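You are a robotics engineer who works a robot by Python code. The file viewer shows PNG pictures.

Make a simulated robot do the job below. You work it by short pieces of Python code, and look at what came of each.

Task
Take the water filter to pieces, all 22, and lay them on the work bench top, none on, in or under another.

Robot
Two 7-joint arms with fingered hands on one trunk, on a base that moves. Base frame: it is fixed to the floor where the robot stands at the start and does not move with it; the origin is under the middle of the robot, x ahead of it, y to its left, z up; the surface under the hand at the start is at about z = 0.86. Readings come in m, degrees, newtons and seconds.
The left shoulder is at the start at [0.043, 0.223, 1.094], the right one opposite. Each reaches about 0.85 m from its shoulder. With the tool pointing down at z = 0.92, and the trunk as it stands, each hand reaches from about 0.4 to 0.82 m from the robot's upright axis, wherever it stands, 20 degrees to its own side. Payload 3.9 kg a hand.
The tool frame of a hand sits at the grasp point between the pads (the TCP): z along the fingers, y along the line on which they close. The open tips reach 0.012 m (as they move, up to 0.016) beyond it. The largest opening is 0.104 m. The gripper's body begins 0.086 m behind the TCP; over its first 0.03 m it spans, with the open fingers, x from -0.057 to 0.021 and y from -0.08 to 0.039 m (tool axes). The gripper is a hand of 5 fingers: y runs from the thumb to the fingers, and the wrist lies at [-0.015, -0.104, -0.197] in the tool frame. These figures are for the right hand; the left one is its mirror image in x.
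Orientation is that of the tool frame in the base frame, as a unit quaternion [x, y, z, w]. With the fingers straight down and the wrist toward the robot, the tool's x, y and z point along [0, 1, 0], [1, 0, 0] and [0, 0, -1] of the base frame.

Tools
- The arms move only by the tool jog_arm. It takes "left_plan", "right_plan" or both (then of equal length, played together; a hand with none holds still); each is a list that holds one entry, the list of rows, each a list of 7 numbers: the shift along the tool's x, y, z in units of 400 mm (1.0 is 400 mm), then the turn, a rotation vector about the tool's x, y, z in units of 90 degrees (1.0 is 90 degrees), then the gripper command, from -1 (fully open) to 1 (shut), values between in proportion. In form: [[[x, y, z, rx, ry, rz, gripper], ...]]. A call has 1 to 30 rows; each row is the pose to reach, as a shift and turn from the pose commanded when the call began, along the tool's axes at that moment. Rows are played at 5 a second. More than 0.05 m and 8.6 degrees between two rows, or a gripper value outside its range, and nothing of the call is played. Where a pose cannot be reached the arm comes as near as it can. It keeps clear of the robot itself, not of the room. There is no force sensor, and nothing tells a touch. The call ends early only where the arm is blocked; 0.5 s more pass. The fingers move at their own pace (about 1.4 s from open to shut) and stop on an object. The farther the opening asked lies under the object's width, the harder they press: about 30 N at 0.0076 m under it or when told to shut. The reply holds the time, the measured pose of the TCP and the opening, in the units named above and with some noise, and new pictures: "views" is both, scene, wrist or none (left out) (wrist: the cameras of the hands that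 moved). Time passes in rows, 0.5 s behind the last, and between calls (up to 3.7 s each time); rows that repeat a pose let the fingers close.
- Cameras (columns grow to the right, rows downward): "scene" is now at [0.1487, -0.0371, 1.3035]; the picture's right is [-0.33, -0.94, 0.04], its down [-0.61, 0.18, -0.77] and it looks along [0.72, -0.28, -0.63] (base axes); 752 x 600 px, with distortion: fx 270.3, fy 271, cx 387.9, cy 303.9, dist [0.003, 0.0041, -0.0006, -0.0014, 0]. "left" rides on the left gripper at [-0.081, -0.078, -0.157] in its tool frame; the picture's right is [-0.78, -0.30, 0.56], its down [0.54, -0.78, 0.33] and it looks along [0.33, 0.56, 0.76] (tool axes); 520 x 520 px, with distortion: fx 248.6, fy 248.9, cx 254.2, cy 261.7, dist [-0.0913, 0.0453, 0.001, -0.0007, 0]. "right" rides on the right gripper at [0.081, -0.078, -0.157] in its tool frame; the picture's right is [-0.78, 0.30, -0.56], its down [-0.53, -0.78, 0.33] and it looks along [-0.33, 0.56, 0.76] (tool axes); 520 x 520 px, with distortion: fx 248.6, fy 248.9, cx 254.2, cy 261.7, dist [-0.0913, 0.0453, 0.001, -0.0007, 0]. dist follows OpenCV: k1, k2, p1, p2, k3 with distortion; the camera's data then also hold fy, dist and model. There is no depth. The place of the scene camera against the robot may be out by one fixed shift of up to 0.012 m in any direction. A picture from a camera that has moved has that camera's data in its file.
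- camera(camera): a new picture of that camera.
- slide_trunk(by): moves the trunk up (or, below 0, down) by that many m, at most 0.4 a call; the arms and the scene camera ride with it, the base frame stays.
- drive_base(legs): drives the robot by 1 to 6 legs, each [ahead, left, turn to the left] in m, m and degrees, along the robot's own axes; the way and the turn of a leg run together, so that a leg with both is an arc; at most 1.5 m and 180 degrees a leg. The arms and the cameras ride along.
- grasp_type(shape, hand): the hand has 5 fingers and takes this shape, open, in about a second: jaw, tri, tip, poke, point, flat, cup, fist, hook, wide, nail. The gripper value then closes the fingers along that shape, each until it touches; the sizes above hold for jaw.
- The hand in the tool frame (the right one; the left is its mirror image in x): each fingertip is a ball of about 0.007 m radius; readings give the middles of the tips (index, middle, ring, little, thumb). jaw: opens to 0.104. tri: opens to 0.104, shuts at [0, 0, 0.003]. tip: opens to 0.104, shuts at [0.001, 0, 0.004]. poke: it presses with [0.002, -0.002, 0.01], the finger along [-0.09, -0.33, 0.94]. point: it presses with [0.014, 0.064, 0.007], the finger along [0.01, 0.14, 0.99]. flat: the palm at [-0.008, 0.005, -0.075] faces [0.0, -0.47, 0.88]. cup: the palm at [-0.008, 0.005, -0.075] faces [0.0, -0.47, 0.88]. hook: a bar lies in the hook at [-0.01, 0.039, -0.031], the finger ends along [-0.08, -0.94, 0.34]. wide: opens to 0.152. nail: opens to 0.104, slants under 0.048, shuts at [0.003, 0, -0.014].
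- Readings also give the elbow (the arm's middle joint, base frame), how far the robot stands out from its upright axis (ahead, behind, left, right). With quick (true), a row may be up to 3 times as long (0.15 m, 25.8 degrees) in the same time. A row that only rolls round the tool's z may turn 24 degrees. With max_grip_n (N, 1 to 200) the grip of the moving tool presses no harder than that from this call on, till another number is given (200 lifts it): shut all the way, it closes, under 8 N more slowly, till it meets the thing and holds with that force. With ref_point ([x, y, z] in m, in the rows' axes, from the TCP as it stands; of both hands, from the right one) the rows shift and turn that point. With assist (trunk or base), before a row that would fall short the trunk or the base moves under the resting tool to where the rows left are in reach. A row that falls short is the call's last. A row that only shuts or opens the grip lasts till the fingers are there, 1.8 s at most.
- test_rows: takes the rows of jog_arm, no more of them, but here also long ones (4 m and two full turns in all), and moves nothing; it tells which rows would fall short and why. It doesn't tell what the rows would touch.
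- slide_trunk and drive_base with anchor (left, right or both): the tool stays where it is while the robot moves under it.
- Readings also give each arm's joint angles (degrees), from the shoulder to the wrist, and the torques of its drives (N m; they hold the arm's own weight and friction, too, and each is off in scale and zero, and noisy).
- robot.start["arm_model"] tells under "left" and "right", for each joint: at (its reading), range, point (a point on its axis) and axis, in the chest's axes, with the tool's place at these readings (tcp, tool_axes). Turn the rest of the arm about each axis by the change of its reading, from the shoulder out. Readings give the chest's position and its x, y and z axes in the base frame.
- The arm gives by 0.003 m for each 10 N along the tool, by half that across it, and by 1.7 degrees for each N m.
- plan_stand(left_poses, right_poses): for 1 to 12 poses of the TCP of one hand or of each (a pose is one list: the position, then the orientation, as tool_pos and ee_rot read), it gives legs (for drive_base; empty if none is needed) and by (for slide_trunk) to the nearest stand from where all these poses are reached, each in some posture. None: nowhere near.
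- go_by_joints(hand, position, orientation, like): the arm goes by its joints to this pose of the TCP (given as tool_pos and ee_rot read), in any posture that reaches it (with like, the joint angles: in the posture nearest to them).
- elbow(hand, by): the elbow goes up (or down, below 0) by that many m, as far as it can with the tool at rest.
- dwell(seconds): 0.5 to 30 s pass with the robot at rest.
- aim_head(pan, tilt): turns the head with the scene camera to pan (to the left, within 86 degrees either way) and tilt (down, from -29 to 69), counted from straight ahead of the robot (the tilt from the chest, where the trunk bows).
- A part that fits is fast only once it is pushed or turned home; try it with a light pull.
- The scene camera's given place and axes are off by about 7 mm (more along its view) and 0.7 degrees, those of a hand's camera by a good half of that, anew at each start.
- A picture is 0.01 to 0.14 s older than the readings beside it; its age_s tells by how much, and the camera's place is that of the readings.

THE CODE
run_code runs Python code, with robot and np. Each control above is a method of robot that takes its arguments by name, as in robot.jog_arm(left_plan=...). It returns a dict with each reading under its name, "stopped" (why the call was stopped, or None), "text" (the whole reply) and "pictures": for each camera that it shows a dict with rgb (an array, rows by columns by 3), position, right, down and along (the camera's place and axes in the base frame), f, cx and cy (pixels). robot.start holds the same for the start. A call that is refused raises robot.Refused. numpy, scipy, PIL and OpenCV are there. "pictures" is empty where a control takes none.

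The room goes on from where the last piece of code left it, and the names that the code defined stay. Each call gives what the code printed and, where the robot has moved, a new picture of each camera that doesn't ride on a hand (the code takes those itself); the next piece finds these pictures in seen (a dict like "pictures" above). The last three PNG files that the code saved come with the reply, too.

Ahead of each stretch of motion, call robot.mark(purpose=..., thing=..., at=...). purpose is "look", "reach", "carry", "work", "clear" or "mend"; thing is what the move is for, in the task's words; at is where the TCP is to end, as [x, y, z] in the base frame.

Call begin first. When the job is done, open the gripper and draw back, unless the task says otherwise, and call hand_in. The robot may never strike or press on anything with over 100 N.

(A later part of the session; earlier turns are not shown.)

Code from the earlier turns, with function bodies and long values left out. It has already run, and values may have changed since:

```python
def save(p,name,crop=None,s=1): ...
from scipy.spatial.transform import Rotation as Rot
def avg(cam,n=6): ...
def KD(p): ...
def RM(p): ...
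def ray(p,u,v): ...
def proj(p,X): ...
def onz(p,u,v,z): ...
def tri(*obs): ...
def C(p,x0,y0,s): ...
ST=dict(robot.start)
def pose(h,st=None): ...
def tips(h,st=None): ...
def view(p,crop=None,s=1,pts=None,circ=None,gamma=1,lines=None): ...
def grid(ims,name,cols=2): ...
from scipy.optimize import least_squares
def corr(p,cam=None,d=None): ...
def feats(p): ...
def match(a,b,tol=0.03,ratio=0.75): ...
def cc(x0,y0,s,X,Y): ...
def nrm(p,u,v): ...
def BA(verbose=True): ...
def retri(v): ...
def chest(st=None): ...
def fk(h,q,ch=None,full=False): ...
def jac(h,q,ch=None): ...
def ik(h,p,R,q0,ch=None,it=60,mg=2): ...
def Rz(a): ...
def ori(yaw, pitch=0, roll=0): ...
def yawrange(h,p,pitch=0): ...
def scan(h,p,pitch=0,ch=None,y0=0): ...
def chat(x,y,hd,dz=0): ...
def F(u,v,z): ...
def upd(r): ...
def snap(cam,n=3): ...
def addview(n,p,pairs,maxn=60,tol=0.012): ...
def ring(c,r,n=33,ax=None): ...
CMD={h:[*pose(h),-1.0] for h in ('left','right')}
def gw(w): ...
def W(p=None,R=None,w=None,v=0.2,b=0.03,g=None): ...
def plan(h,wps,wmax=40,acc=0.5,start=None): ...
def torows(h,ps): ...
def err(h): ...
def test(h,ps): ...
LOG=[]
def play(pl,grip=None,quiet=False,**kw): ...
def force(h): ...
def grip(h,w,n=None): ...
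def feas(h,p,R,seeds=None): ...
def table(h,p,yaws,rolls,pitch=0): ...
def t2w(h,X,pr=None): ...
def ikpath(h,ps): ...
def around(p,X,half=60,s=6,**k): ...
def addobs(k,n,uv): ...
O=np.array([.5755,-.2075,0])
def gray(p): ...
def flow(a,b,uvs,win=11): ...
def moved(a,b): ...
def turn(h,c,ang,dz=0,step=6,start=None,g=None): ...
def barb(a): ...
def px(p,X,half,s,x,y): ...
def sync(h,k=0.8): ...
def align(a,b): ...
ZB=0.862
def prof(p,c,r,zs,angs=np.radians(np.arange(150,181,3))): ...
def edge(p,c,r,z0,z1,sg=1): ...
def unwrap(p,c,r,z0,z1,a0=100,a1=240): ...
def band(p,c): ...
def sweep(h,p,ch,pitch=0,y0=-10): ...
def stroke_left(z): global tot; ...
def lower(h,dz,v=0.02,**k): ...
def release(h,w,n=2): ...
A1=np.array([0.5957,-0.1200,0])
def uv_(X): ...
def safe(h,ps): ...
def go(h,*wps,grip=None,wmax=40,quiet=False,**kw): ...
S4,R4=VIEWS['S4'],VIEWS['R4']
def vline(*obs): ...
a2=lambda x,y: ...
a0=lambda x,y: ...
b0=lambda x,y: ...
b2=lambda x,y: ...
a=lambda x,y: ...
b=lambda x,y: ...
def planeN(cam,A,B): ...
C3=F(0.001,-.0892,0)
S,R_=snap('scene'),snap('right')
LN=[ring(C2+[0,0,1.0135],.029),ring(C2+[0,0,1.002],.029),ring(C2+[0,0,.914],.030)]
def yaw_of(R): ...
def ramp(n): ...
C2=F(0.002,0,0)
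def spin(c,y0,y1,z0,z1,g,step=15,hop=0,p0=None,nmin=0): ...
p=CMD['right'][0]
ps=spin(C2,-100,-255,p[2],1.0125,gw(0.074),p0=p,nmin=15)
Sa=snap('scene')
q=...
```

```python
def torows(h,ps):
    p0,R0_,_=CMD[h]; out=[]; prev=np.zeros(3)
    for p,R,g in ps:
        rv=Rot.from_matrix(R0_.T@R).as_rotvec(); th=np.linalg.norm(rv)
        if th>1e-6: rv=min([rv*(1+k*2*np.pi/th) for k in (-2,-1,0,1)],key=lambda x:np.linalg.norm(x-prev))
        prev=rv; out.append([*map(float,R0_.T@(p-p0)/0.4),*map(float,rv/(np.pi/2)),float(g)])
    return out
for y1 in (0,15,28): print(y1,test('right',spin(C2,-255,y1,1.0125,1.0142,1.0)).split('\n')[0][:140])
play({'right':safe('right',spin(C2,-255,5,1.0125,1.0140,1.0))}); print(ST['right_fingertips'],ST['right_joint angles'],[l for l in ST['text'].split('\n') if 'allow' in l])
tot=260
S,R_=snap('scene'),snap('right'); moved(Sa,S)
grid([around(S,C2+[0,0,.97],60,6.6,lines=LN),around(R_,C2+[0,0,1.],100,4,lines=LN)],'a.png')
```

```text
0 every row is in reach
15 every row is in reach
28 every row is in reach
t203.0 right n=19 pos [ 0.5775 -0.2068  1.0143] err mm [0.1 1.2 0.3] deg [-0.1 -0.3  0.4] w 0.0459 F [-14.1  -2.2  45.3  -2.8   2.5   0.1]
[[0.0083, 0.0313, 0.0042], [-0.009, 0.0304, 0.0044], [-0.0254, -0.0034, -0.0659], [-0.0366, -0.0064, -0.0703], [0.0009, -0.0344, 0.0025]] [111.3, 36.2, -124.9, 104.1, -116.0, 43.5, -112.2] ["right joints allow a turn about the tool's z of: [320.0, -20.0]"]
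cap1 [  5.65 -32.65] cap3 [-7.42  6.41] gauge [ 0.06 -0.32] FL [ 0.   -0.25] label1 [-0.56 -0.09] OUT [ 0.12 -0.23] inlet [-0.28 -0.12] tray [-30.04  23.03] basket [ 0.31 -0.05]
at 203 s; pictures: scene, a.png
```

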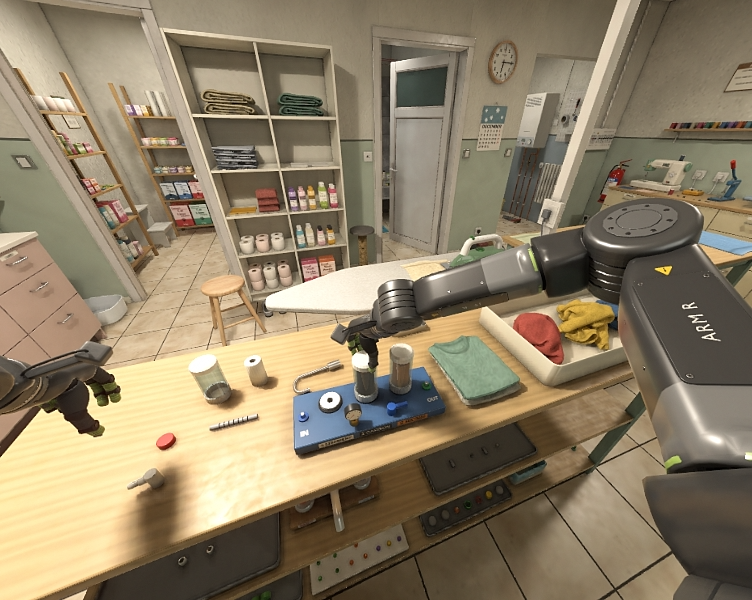

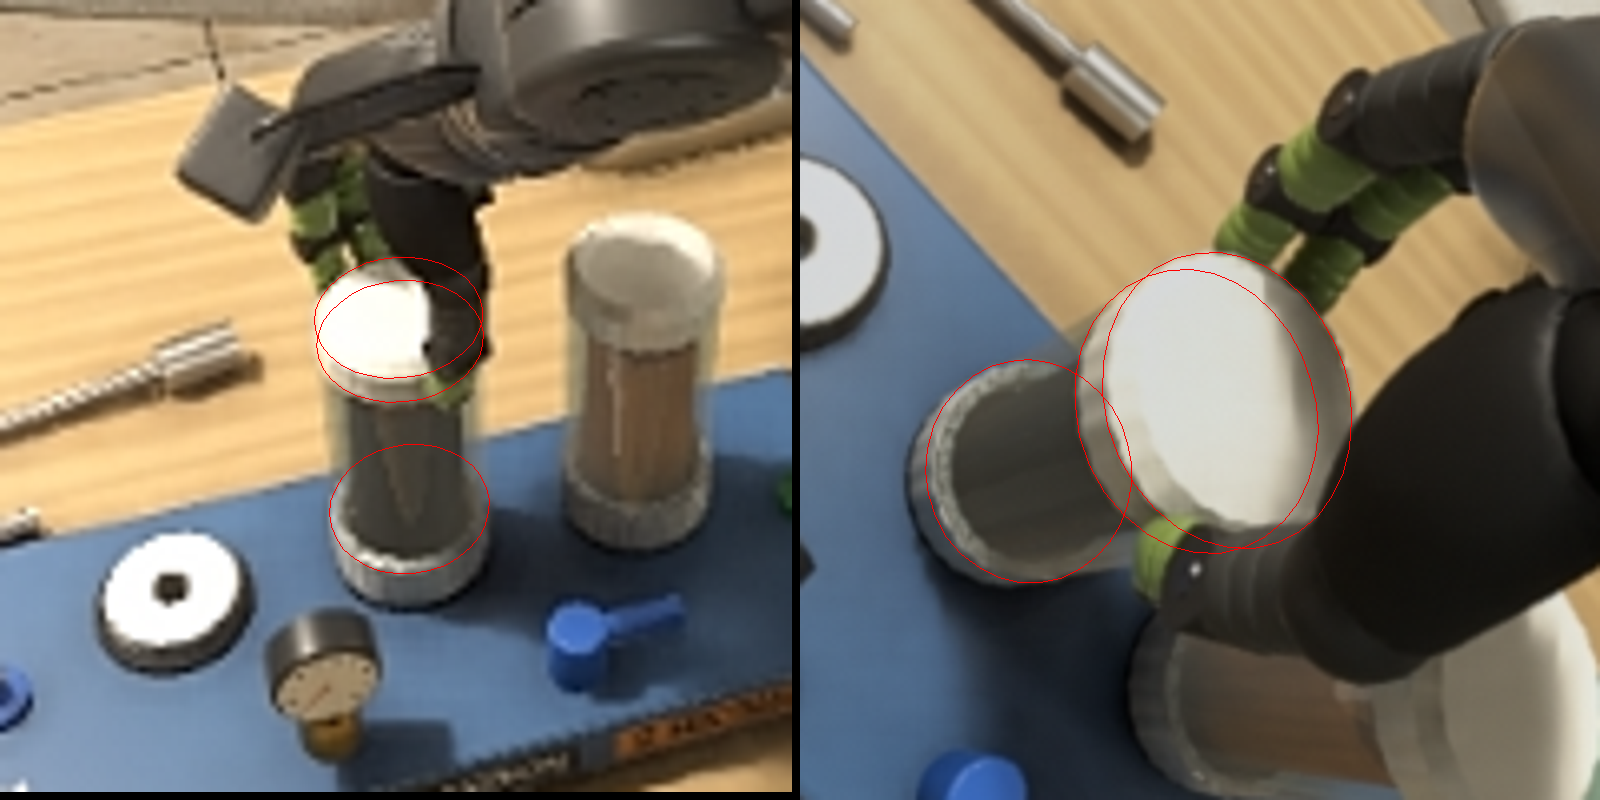

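```python
def stroke(c,ya,y0,y1,z,pull=0.0):
    p,R,_=CMD['right']; g=gw(0.073)
    ps=[(p,R,g)]*2+spin(c,ya,y0,p[2],z,g,step=20,hop=0.008)
    play({'right':safe('right',ps)},quiet=True)
    grip('right',0.0,22)
    play({'right':safe('right',spin(c,y0,y1,z,z+0.002*(y1-y0)/360+pull,1.0))})
ya=5; z=1.0135
for k in range(3):
    stroke(C2,ya,-285,8,z,0.004 if k==2 else 0); ya=8; z+=0.0016; tot+=293
    print(tot,ST['right_fingertips'][0],ST['right_fingertips'][4],ST['right_joint angles'])
S,R_=snap('scene'),snap('right'); moved(Sa,S)
grid([around(S,C2+[0,0,.97],60,6.6,lines=LN),around(R_,C2+[0,0,1.],100,4,lines=LN)],'a.png')
```

```text
t209.9 right n=1 pos [ 0.5766 -0.2063  1.0132] err mm [-0.8  1.7 -0.3] deg [0.1 0.2 0.1] w 0.0475 F [-24.    6.3  44.6  -7.4  -3.8  -3.6]
t214.7 right n=22 pos [ 0.5769 -0.2061  1.0158] err mm [-0.5  1.9  0.7] deg [-0.3 -0.3  0. ] w 0.0457 F [-11.5  -2.1  40.9  -2.9   1.4  -0.3]
553 [0.0093, 0.0318, 0.0036] [0.0007, -0.0337, 0.0034] [110.6, 36.6, -124.3, 103.5, -114.9, 42.2, -116.1]
t221.8 right n=1 pos [ 0.5762 -0.2077  1.015 ] err mm [-1.2  0.3 -0.1] deg [ 0.1 -0.1  0.3] w 0.0471 F [-23.3   6.6  44.4  -7.3  -3.6  -3.5]
t226.6 right n=22 pos [ 0.577  -0.2075  1.0179] err mm [-0.4  0.5  1.2] deg [-0.4 -0.3  0.4] w 0.0465 F [-12.6  -0.9  40.8  -2.7   2.   -0.1]
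846 [0.0088, 0.0314, 0.004] [0.0004, -0.0332, 0.0031] [111.9, 36.5, -125.3, 103.9, -114.0, 41.6, -116.4]
t234.0 right n=1 pos [ 0.5768 -0.2074  1.0168] err mm [-0.6  0.6  0.1] deg [0.1 0.1 0.1] w 0.0475 F [-19.5   8.   43.2  -7.3  -2.9  -3.2]
t239.5 right n=22 pos [ 0.5764 -0.2078  1.0214] err mm [-1.   0.2 -0.9] deg [ 0.3 -0.2  0.4] w 0.0455 F [-13.8   0.6  45.1  -3.1   1.4  -0.5]
1139 [0.0103, 0.0324, 0.0041] [-0.0001, -0.033, 0.0032] [111.9, 37.0, -124.7, 104.0, -113.3, 41.8, -116.9]
cap1 [  9.02 -34.73] cap3 [-6.53  6.49] gauge [-0.09  0.05] FL [-0.1   0.06] label1 [0. 0.] OUT [-0.19  0.04] inlet [ 1.42 -4.24] tray [-25.96  23.54] basket [-0.34 -0.1 ]
at 240 s; pictures: scene, a.png
```

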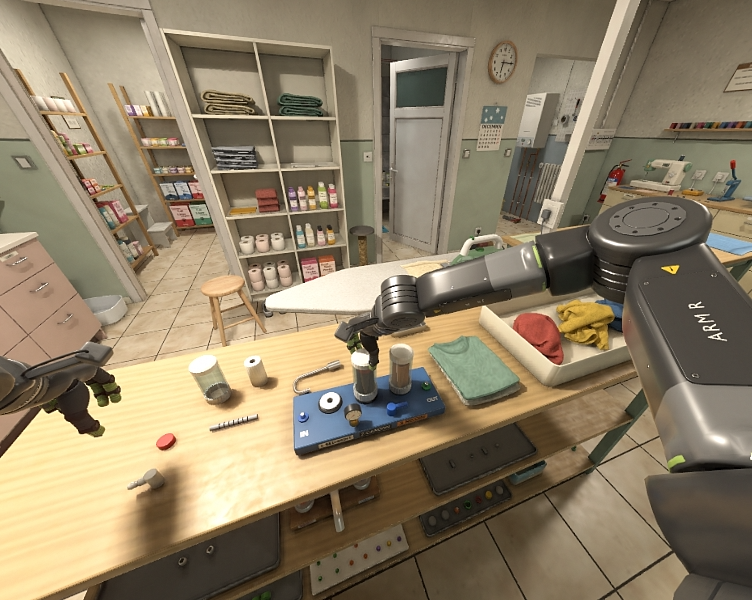

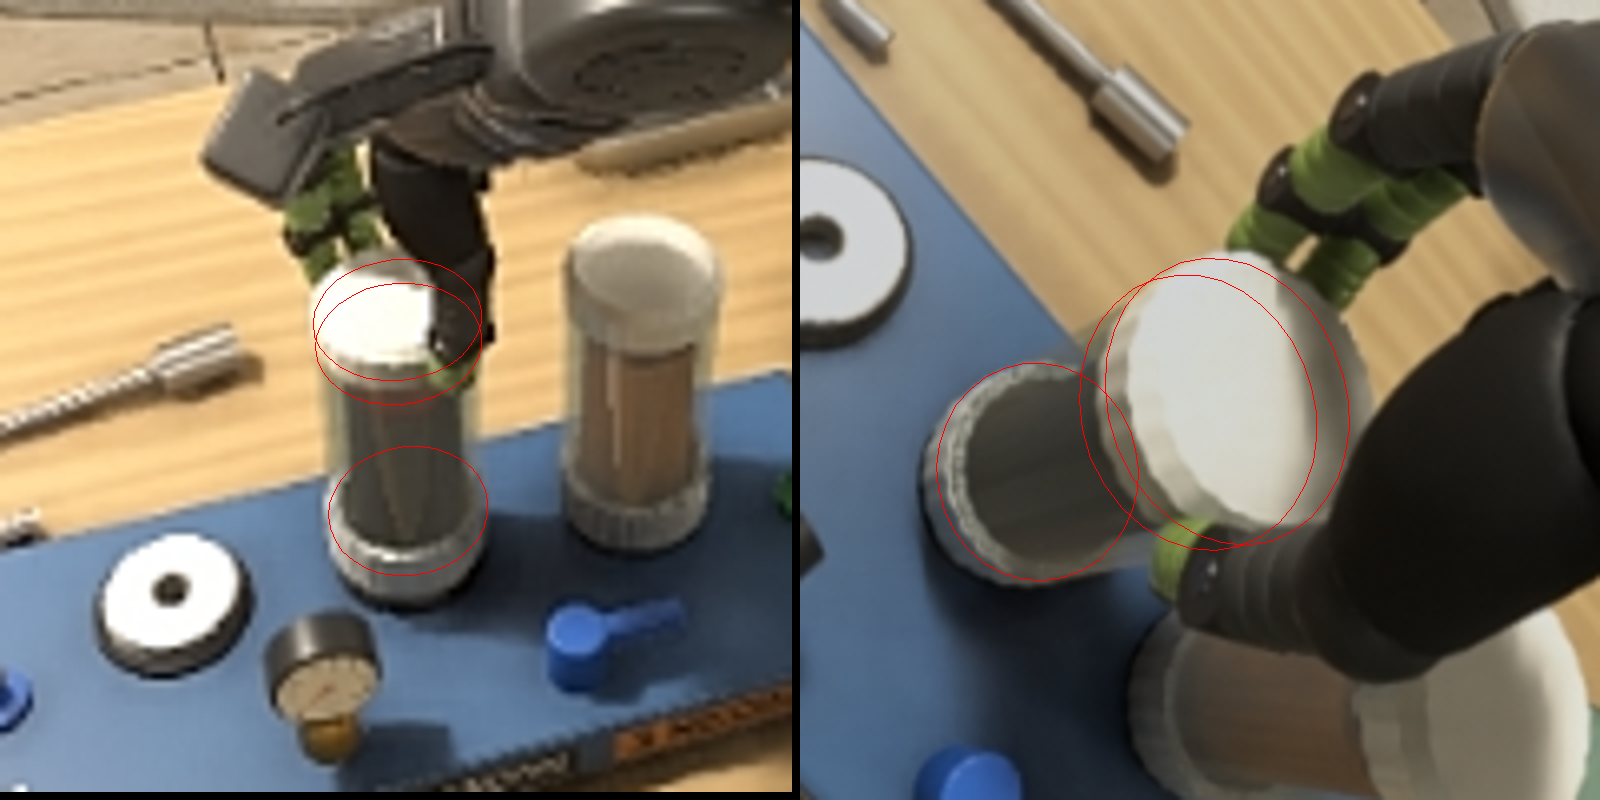

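```python
H2=F(.188,-.012,0)
robot.mark(purpose='carry',thing='second housing of the water filter',at=list(H2+[0,0,0.979]))
lower('right',-0.007,v=0.025,grip=15)
assert err('right')[0][2]>-3
p=CMD['right'][0]
go('right',W(p+[0,0,0.125],v=0.09,b=0.012),W(H2+[0,0,1.14],ori(-12),b=0.06),W(H2+[0,0,0.99],v=0.11))
S,R_=snap('scene'),snap('right'); p,R=pose('right')
LN=[ring(p+[0,0,-.117],.03),ring(p+[0,0,-.098],.03),ring([p[0],p[1],ZB],.03)]
grid([around(S,p-[0,0,.06],70,5.7,lines=LN),around(R_,p-[0,0,.06],130,3.07,lines=LN)],'a.png')
```

```text
t240.4 right n=2 pos [ 0.5761 -0.2082  1.0266] err mm [-1.3 -0.2 -2.7] deg [ 0.3 -0.2  0.4] w 0.0472 F [-9.2  2.2 45.5 -3.4  2.6 -0.4]
t244.8 right n=19 pos [ 0.7552 -0.262   0.9907] err mm [-0.6  0.1  0.7] deg [0.1 0.1 0.2] w 0.0001 F [-54.9   4.9  47.3  -2.3  -7.4  -1.2]
at 245 s; pictures: scene, a.png
```

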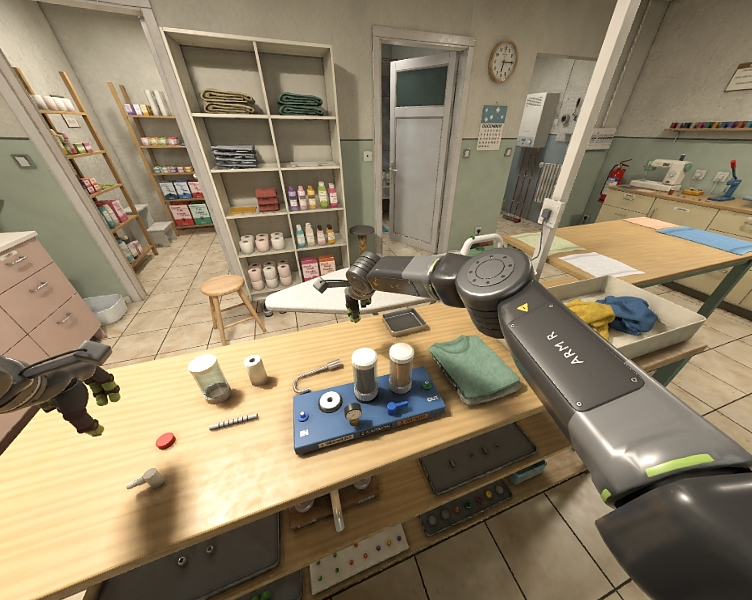

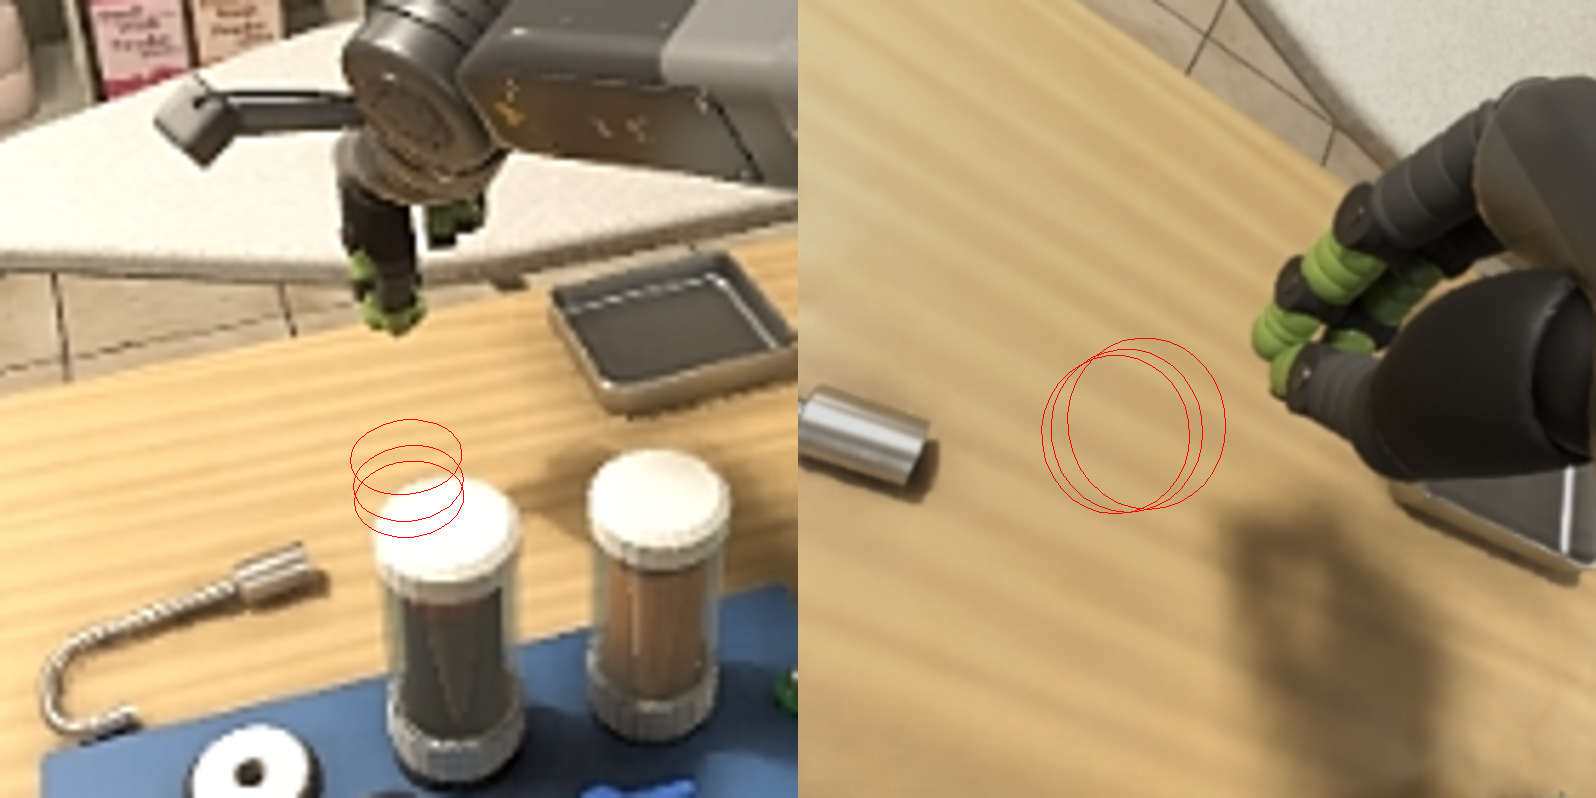

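```python
moved(Sa,S)
print([band(S,c) for c in (C2,C3)],[edge(S,c,.029,.996,1.013) for c in (C2,C3)],[edge(S4,c,.029,.996,1.013) for c in (C2,C3)])
LN=[ring(c+[0,0,z],r) for c in (C2,C3) for z,r in ((1.0135,.029),(1.002,.029),(.914,.03),(.889,.029))]+[ring(A1+[0,0,.901],.025)]
grid([around(S,C2+[0,0,.95],50,12,lines=LN),around(S4,C2+[0,0,.95],50,12,lines=LN)],'a.png')
```

```text
cap1 [ 53.61 -46.76] cap3 [-92.19  29.49] gauge [ 0.07 -0.58] FL [-0.09 -0.58] label1 [ 0.65 -0.78] OUT [-16.77   1.  ] inlet [-0.34  0.02] tray [-0.79 -0.5 ] basket [-67.02 -26.15] 
[(0.8893, 0.8995, 0.0102), (0.8903, 0.8968, 0.0065)] [1.00566, 1.0077] [1.00987, 1.0095]
at 245 s; pictures: none, as the robot has not moved
```

View /workdir/runs/start0/a.png

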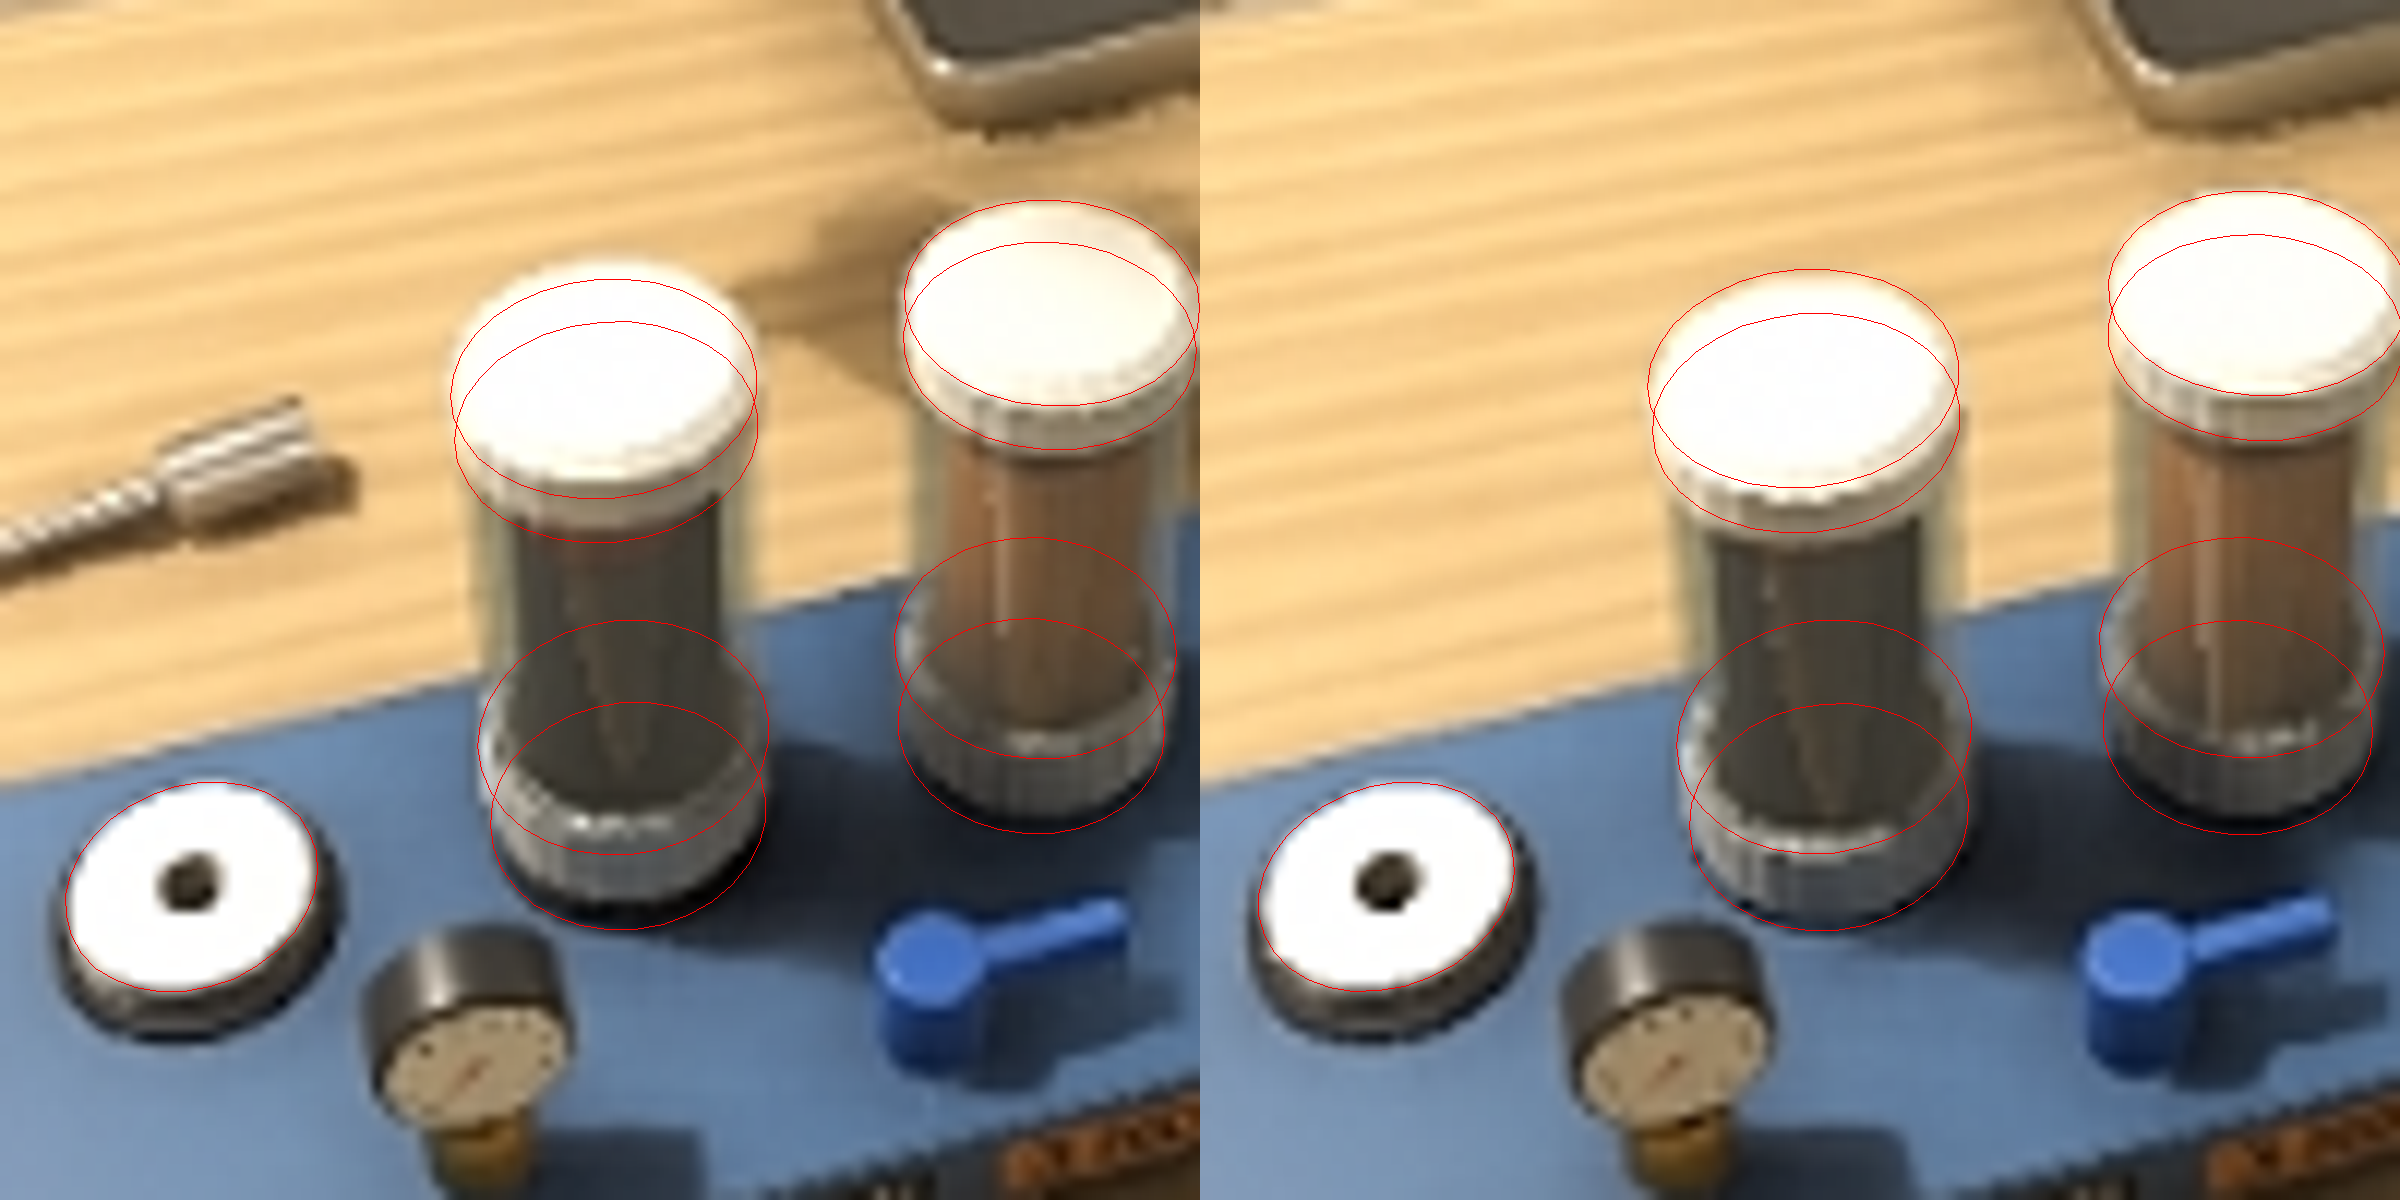

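```python
robot.mark(purpose='mend',thing='second housing of the water filter',at=list(C2+[0,0,1.0125]))
p=CMD['right'][0]
go('right',W(F(.13,-.005,1.075),ori(-25),w=0.06,b=0.05),W(C2+[0,0,1.075],ori(-50),w=0.078,b=0.03),W(C2+[0,0,1.035],v=0.08,b=0.005),W(C2+[0,0,1.012],w=0.075,v=0.05))
grip('right',0.0,24); print(ST['right_fingertips'])
play({'right':safe('right',spin(C2,-50,5,1.012,1.015,1.0,step=12))})
lower('right',-0.006,v=0.02)
S,R_=snap('scene'),snap('right'); print(ST['right_fingertips'],ST['right_joint torques'])
grid([around(S,C2+[0,0,.96],50,8,lines=LN),around(R_,C2+[0,0,1.],100,4,lines=LN)],'a.png')
```

```text
t247.5 right n=11 pos [ 0.576  -0.2085  1.0121] err mm [-1.4 -0.5  0.1] deg [-0.1  0.2  0.2] w 0.0794 F [-19.9  -4.9  46.1   1.3  -1.6   1.8]
t249.3 right n=1 pos [ 0.5759 -0.2087  1.0123] err mm [-1.5 -0.7  0.3] deg [-0.1  0.2  0.2] w 0.0519 F [-17.8  -1.8  44.6   0.6  -1.5   1.5]
[[0.0086, 0.0331, 0.0036], [-0.0081, 0.0327, 0.0037], [-0.0249, -0.0075, -0.0566], [-0.0365, -0.0074, -0.0643], [0.0001, -0.0336, 0.0038]]
t251.2 right n=7 pos [ 0.578  -0.206   1.0142] err mm [ 0.6  2.  -0.8] deg [ 0.2 -0.3 -0.2] w 0.0424 F [-10.2  -1.5  45.5  -2.8   2.8   0. ]
t252.2 right n=2 pos [ 0.5764 -0.2071  1.0204] err mm [-1.   0.9 -0.6] deg [ 0.1 -0.4 -0.1] w 0.0449 F [-8.5  2.7 45.  -3.3  2.7 -0.5]
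[[0.0103, 0.0324, 0.004], [-0.008, 0.0316, 0.0027], [-0.0257, -0.0043, -0.0663], [-0.0369, -0.0052, -0.0706], [-0.0027, -0.0331, 0.0034]] [20.55, -1.41, 9.8, -0.92, -0.74, -0.34, 0.03]
at 252 s; pictures: scene, a.png
```

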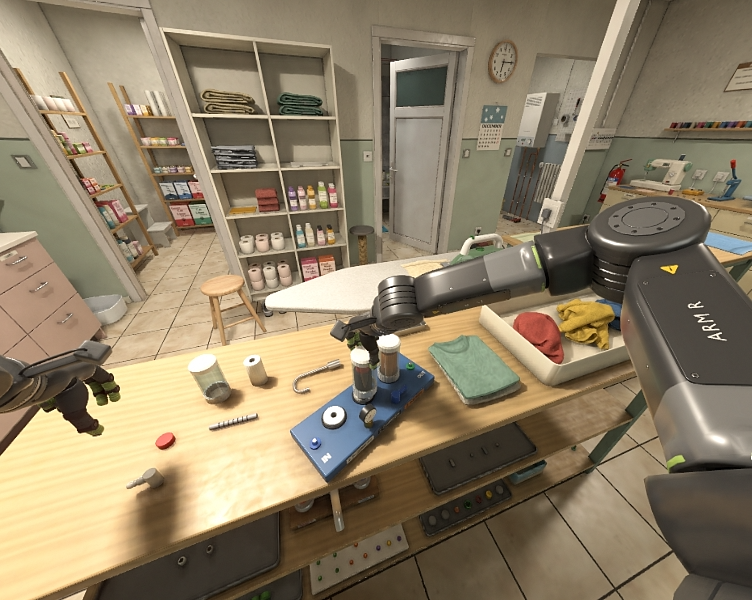

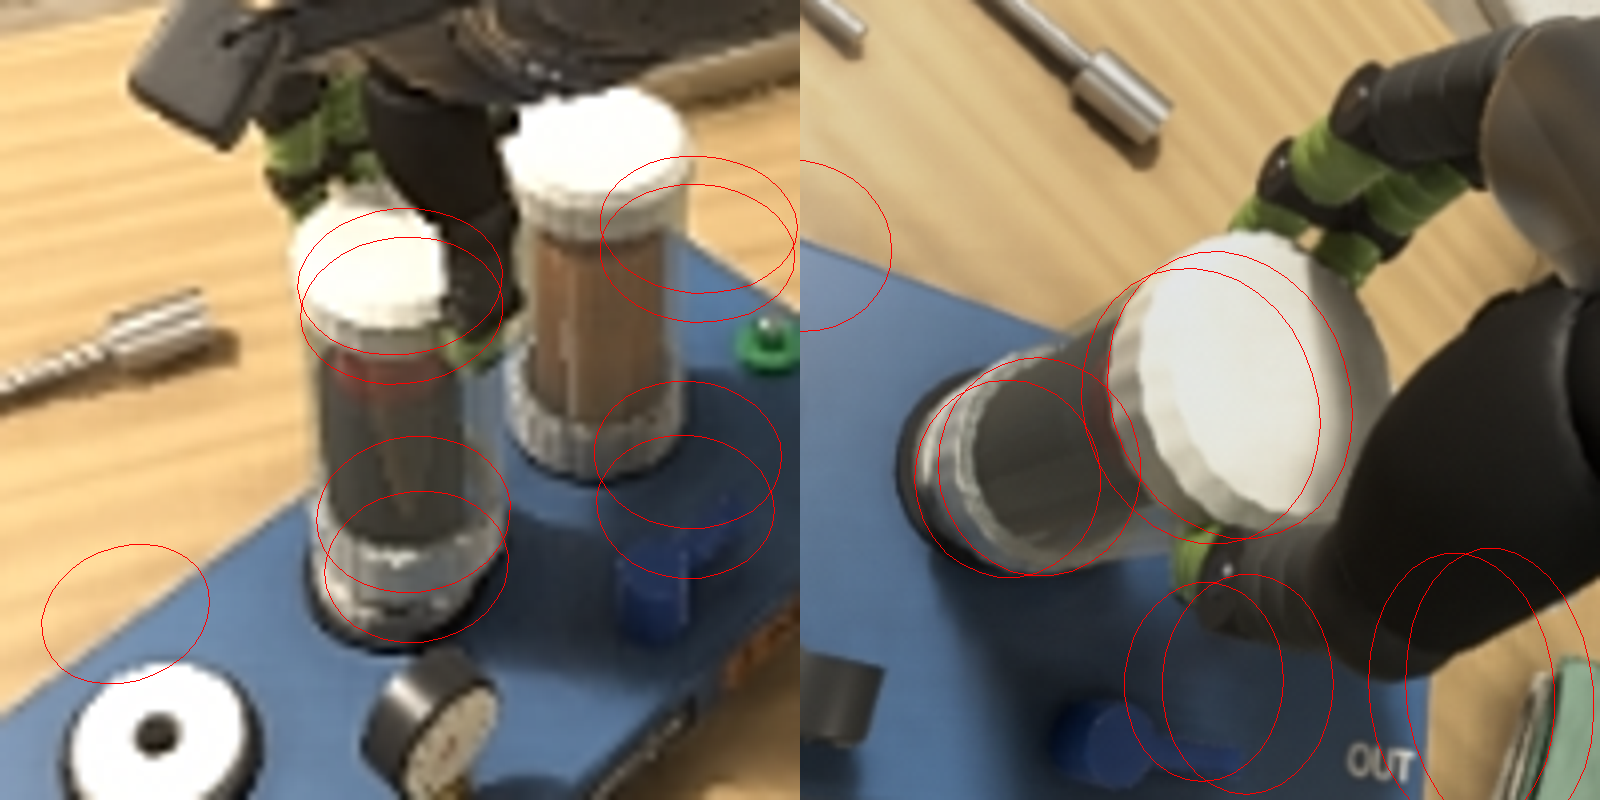

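```python
view(S,(270,320,450,490),7).save('a.png')
view(R_,None,2).save('b.png')
L=snap('left'); view(L,None,2,gamma=2).save('c.png')
```

```text
at 252 s; pictures: a.png, b.png, c.png
```

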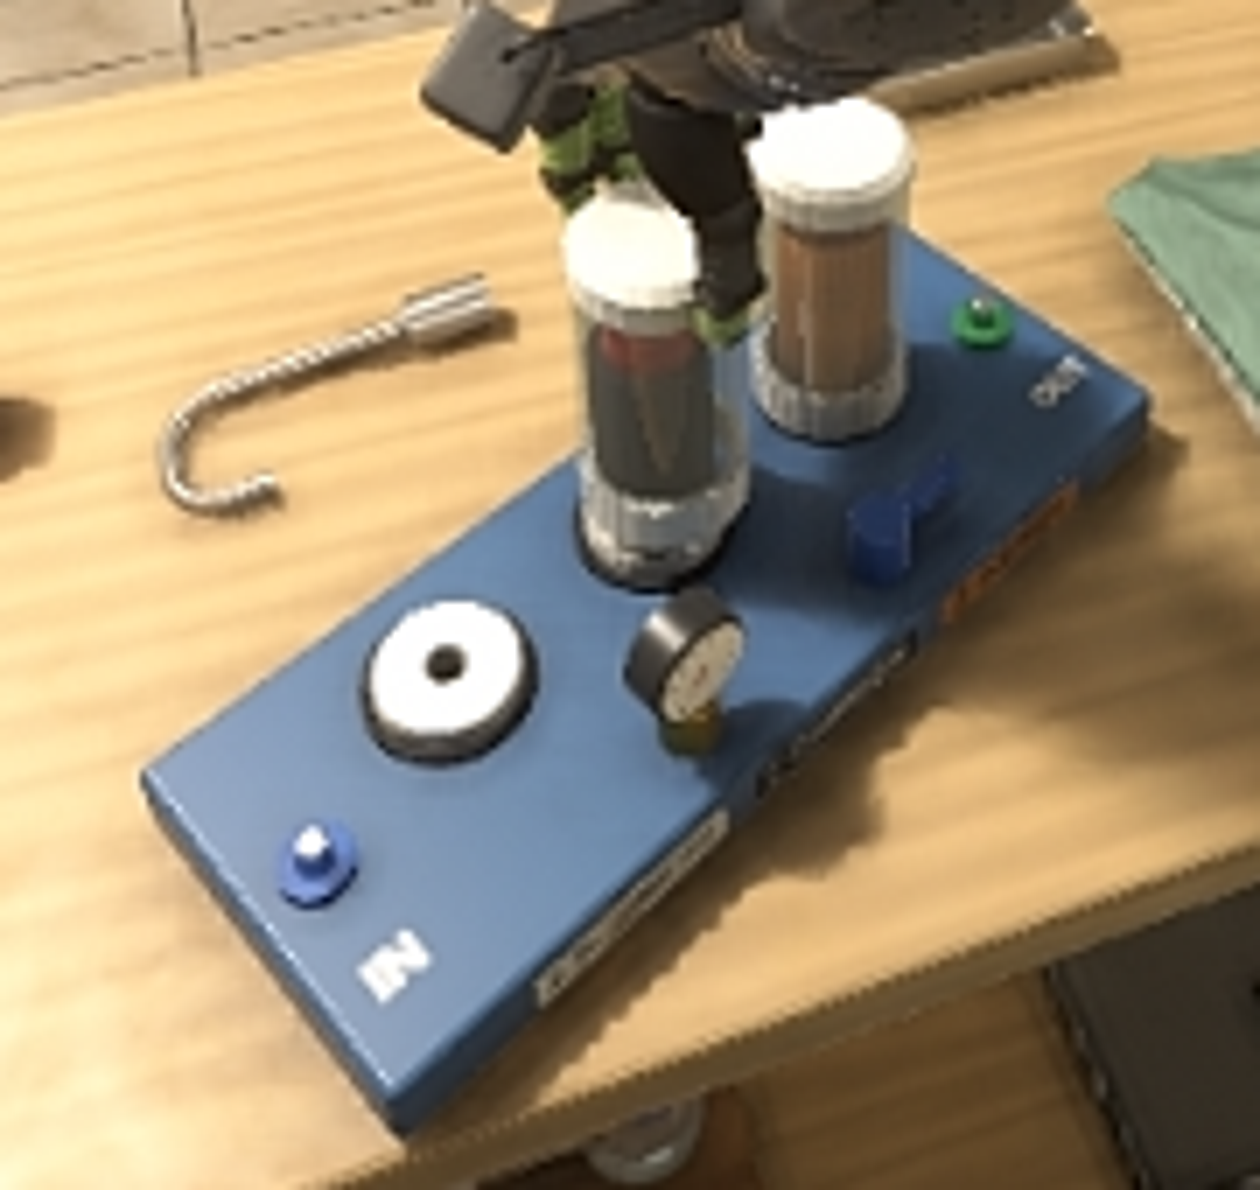

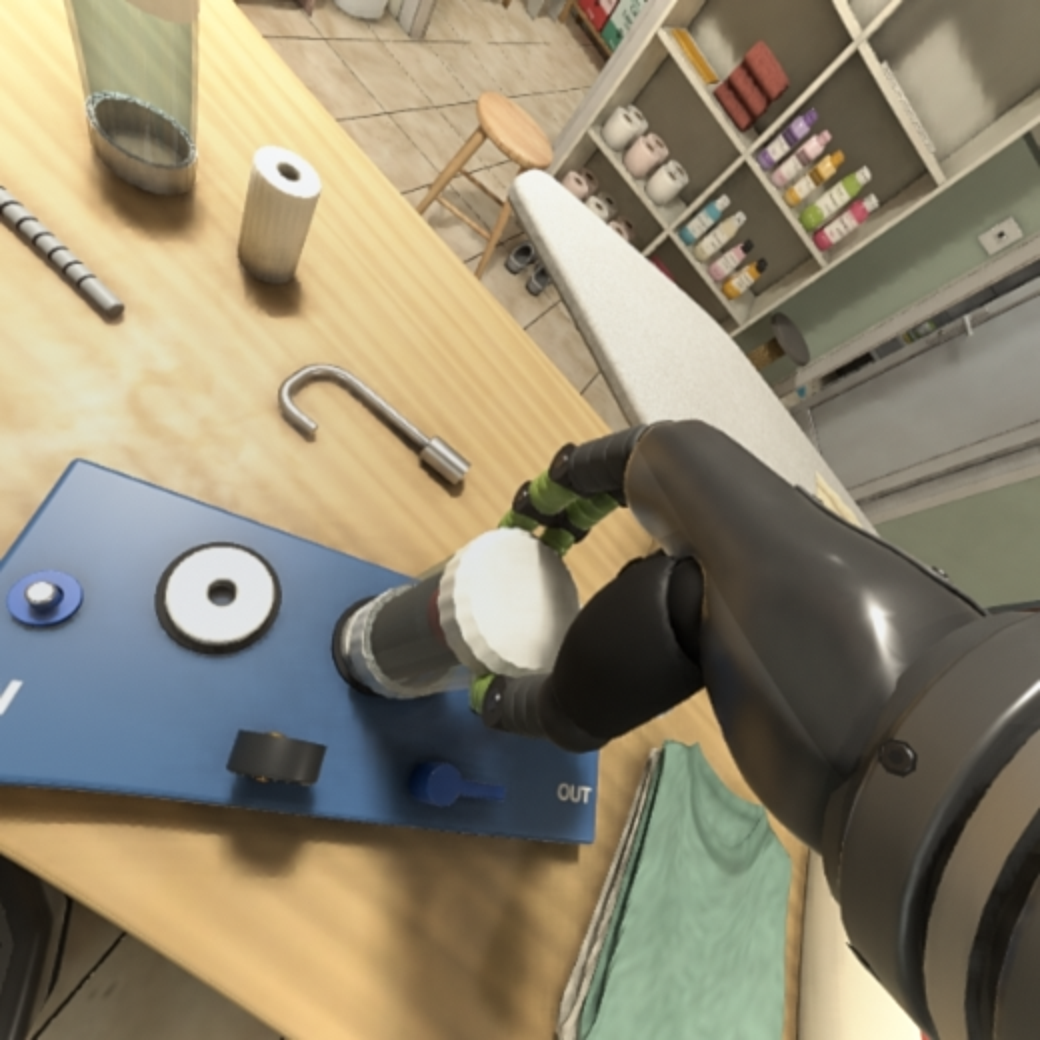

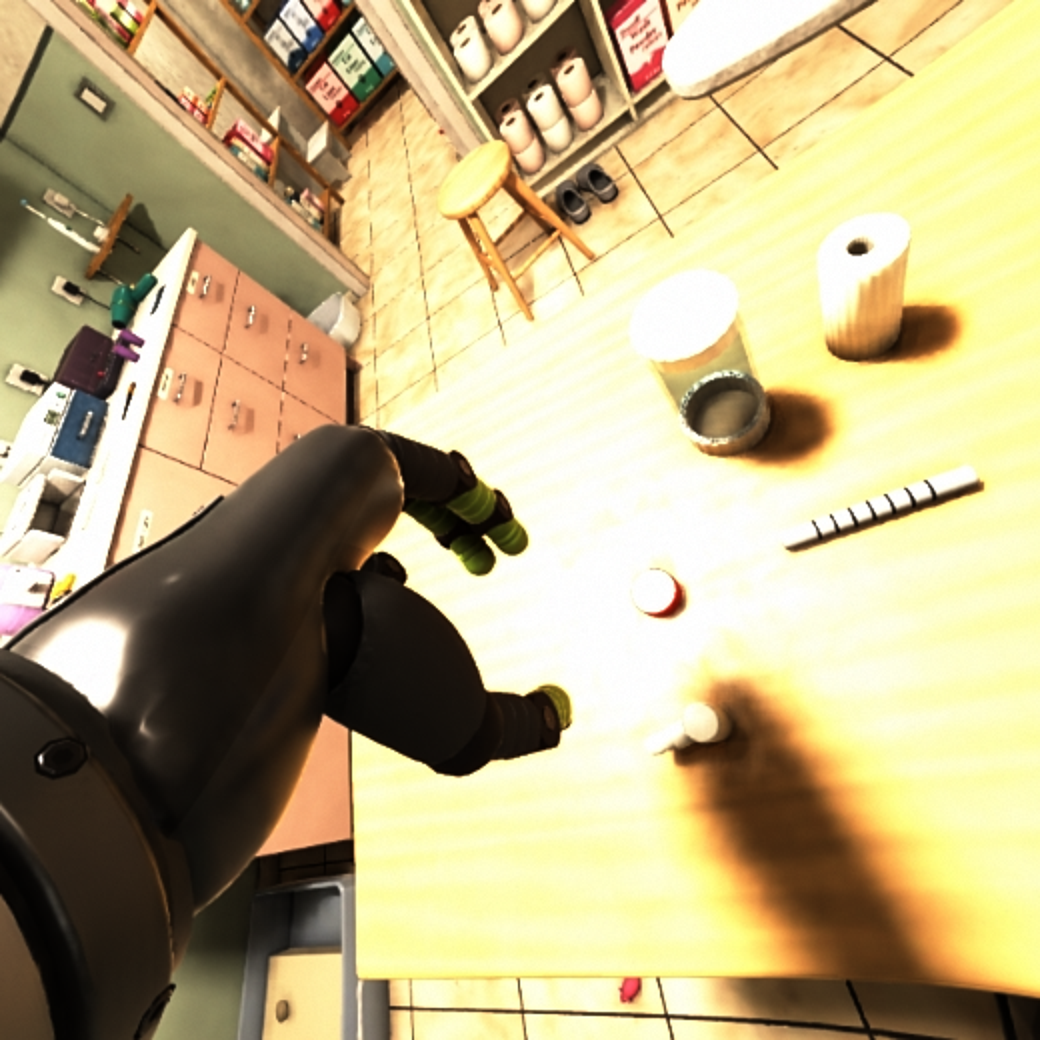

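```python
LM=dict(IN=(-.060,.154,.889),OUT=(-.059,-.157,.889),stubI=(-.019,.154,.904),stubO=(-.018,-.156,.904),boss1=(0,.0887,.901),boss2=(0,0,.901),boss3=(0,-.0887,.901),FL=(-.088,.175,.888),FR=(-.088,-.177,.888),BL=(.049,.175,.888),BR=(.049,-.177,.888),cap3=(0,-.0887,1.016),valve=(-.065,-.0455,.9125))
BP=np.array([O[0],O[1],-13.2])
def Bf(u,v,z,bp=None):
    bp=BP if bp is None else bp; return np.array([bp[0],bp[1],0])+Rz(bp[2])@np.array([u,v,z])
def fitbase(obs):
    global BP
    f=lambda x:np.concatenate([proj(p,Bf(*LM[k],x))[0]-[u,v] for k,(p,u,v) in obs])
    r=least_squares(f,BP,x_scale=[.001,.001,.5]); BP=r.x; print('base',BP,uv_(np.r_[BP[:2],0]),'res',np.abs(r.fun).reshape(-1,2).max(1).round(1))
s=C(S,270,320,7); r_=C(R_,0,0,2)
fitbase([('IN',s(396,966)),('OUT',s(1060,381)),('stubI',s(312,843)),('stubO',s(982,304)),('boss1',s(445,663)),('FL',s(397,1102)),('FR',s(1145,395)),('BL',s(141,773)),('stubI',r_(41,594)),('boss1',r_(222,592)),('OUT',r_(575,793)),('BL',r_(77,460)),('FR',r_(594,841))])
print([uv_(Bf(*LM[k])) for k in ('FL','BL','BR','FR')],pose('right')[0])
p,R=pose('right')
LN=[ring(Bf(0,0,.901),.025),ring(Bf(0,0,.9945),.016),ring(p+[0,0,.007],.029),ring(p+[0,0,-.093],.03),ring(p+[0,0,-.112],.03)]
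grid([around(S,C2+[0,0,.96],40,10,lines=LN),around(R_,C2+[0,0,.97],80,5,lines=LN)],'a.png')
```

```text
base [ 0.5743 -0.2007 16.395 ] [-0.003  0.006  0.   ] res [0.2 0.4 0.4 0.8 1.1 1.  0.8 0.6 1.2 2.9 0.9 0.7 0.8]
[array([-0.166,  0.115,  0.888]), array([-0.047,  0.183,  0.888]), array([ 0.127, -0.123,  0.888]), array([ 0.008, -0.191,  0.888])] [ 0.5764 -0.2071  1.0204]
at 252 s; pictures: a.png
```

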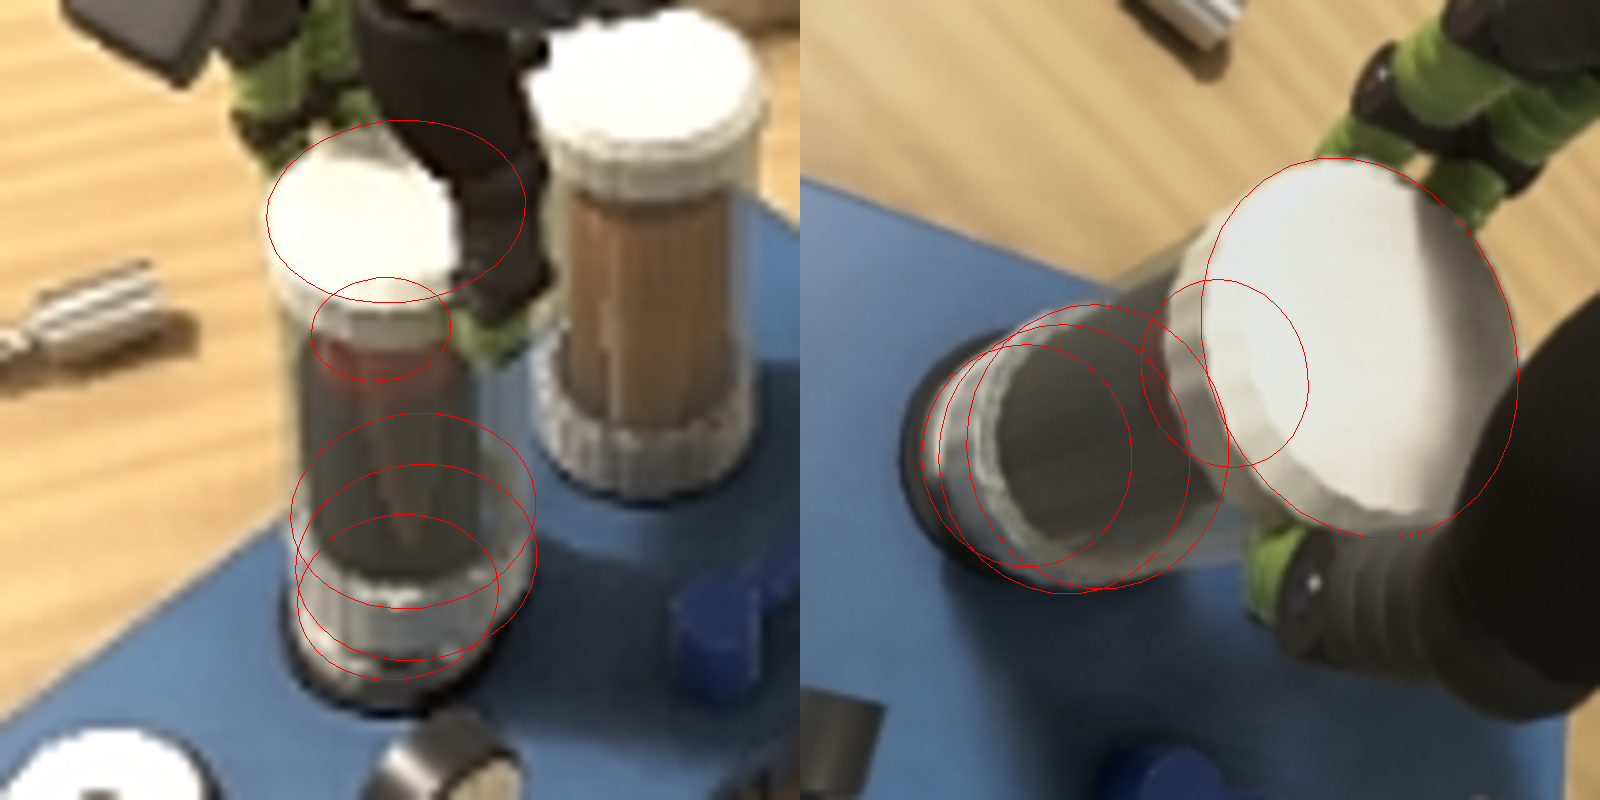

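```python
robot.mark(purpose='carry',thing='second housing of the water filter',at=list(H2+[0,0,0.975]))
p=CMD['right'][0]; c=np.r_[BP[:2]+[0.001,-0.001],p[2]]
go('right',W(c+[0,0,0.004],v=0.02,b=0.003),W(c+[0,0,0.122],v=0.07))
S,R_=snap('scene'),snap('right'); print(ST['right_fingertips'])
p,R=pose('right')
LN=[ring(Bf(0,0,.901),.025),ring(Bf(0,0,.9945),.016),ring(p+[0,0,.007],.029),ring(p+[0,0,-.093],.03),ring(p+[0,0,-.112],.03)]
grid([around(S,C2+[0,0,1.],60,6.6,lines=LN),around(R_,C2+[0,0,1.02],100,4,lines=LN)],'a.png')
```

```text
t254.8 right n=11 pos [ 0.5736 -0.2008  1.1447] err mm [-1.7  0.9  1.7] deg [ 0.1 -0.1  0.4] w 0.045 F [-10.9   7.1  37.3  -4.    0.6  -2. ]
[[0.0103, 0.0324, 0.004], [-0.0075, 0.0312, 0.0041], [-0.0257, -0.0043, -0.0663], [-0.0369, -0.0052, -0.0706], [0.0008, -0.0328, 0.0032]]
at 255 s; pictures: scene, a.png
```

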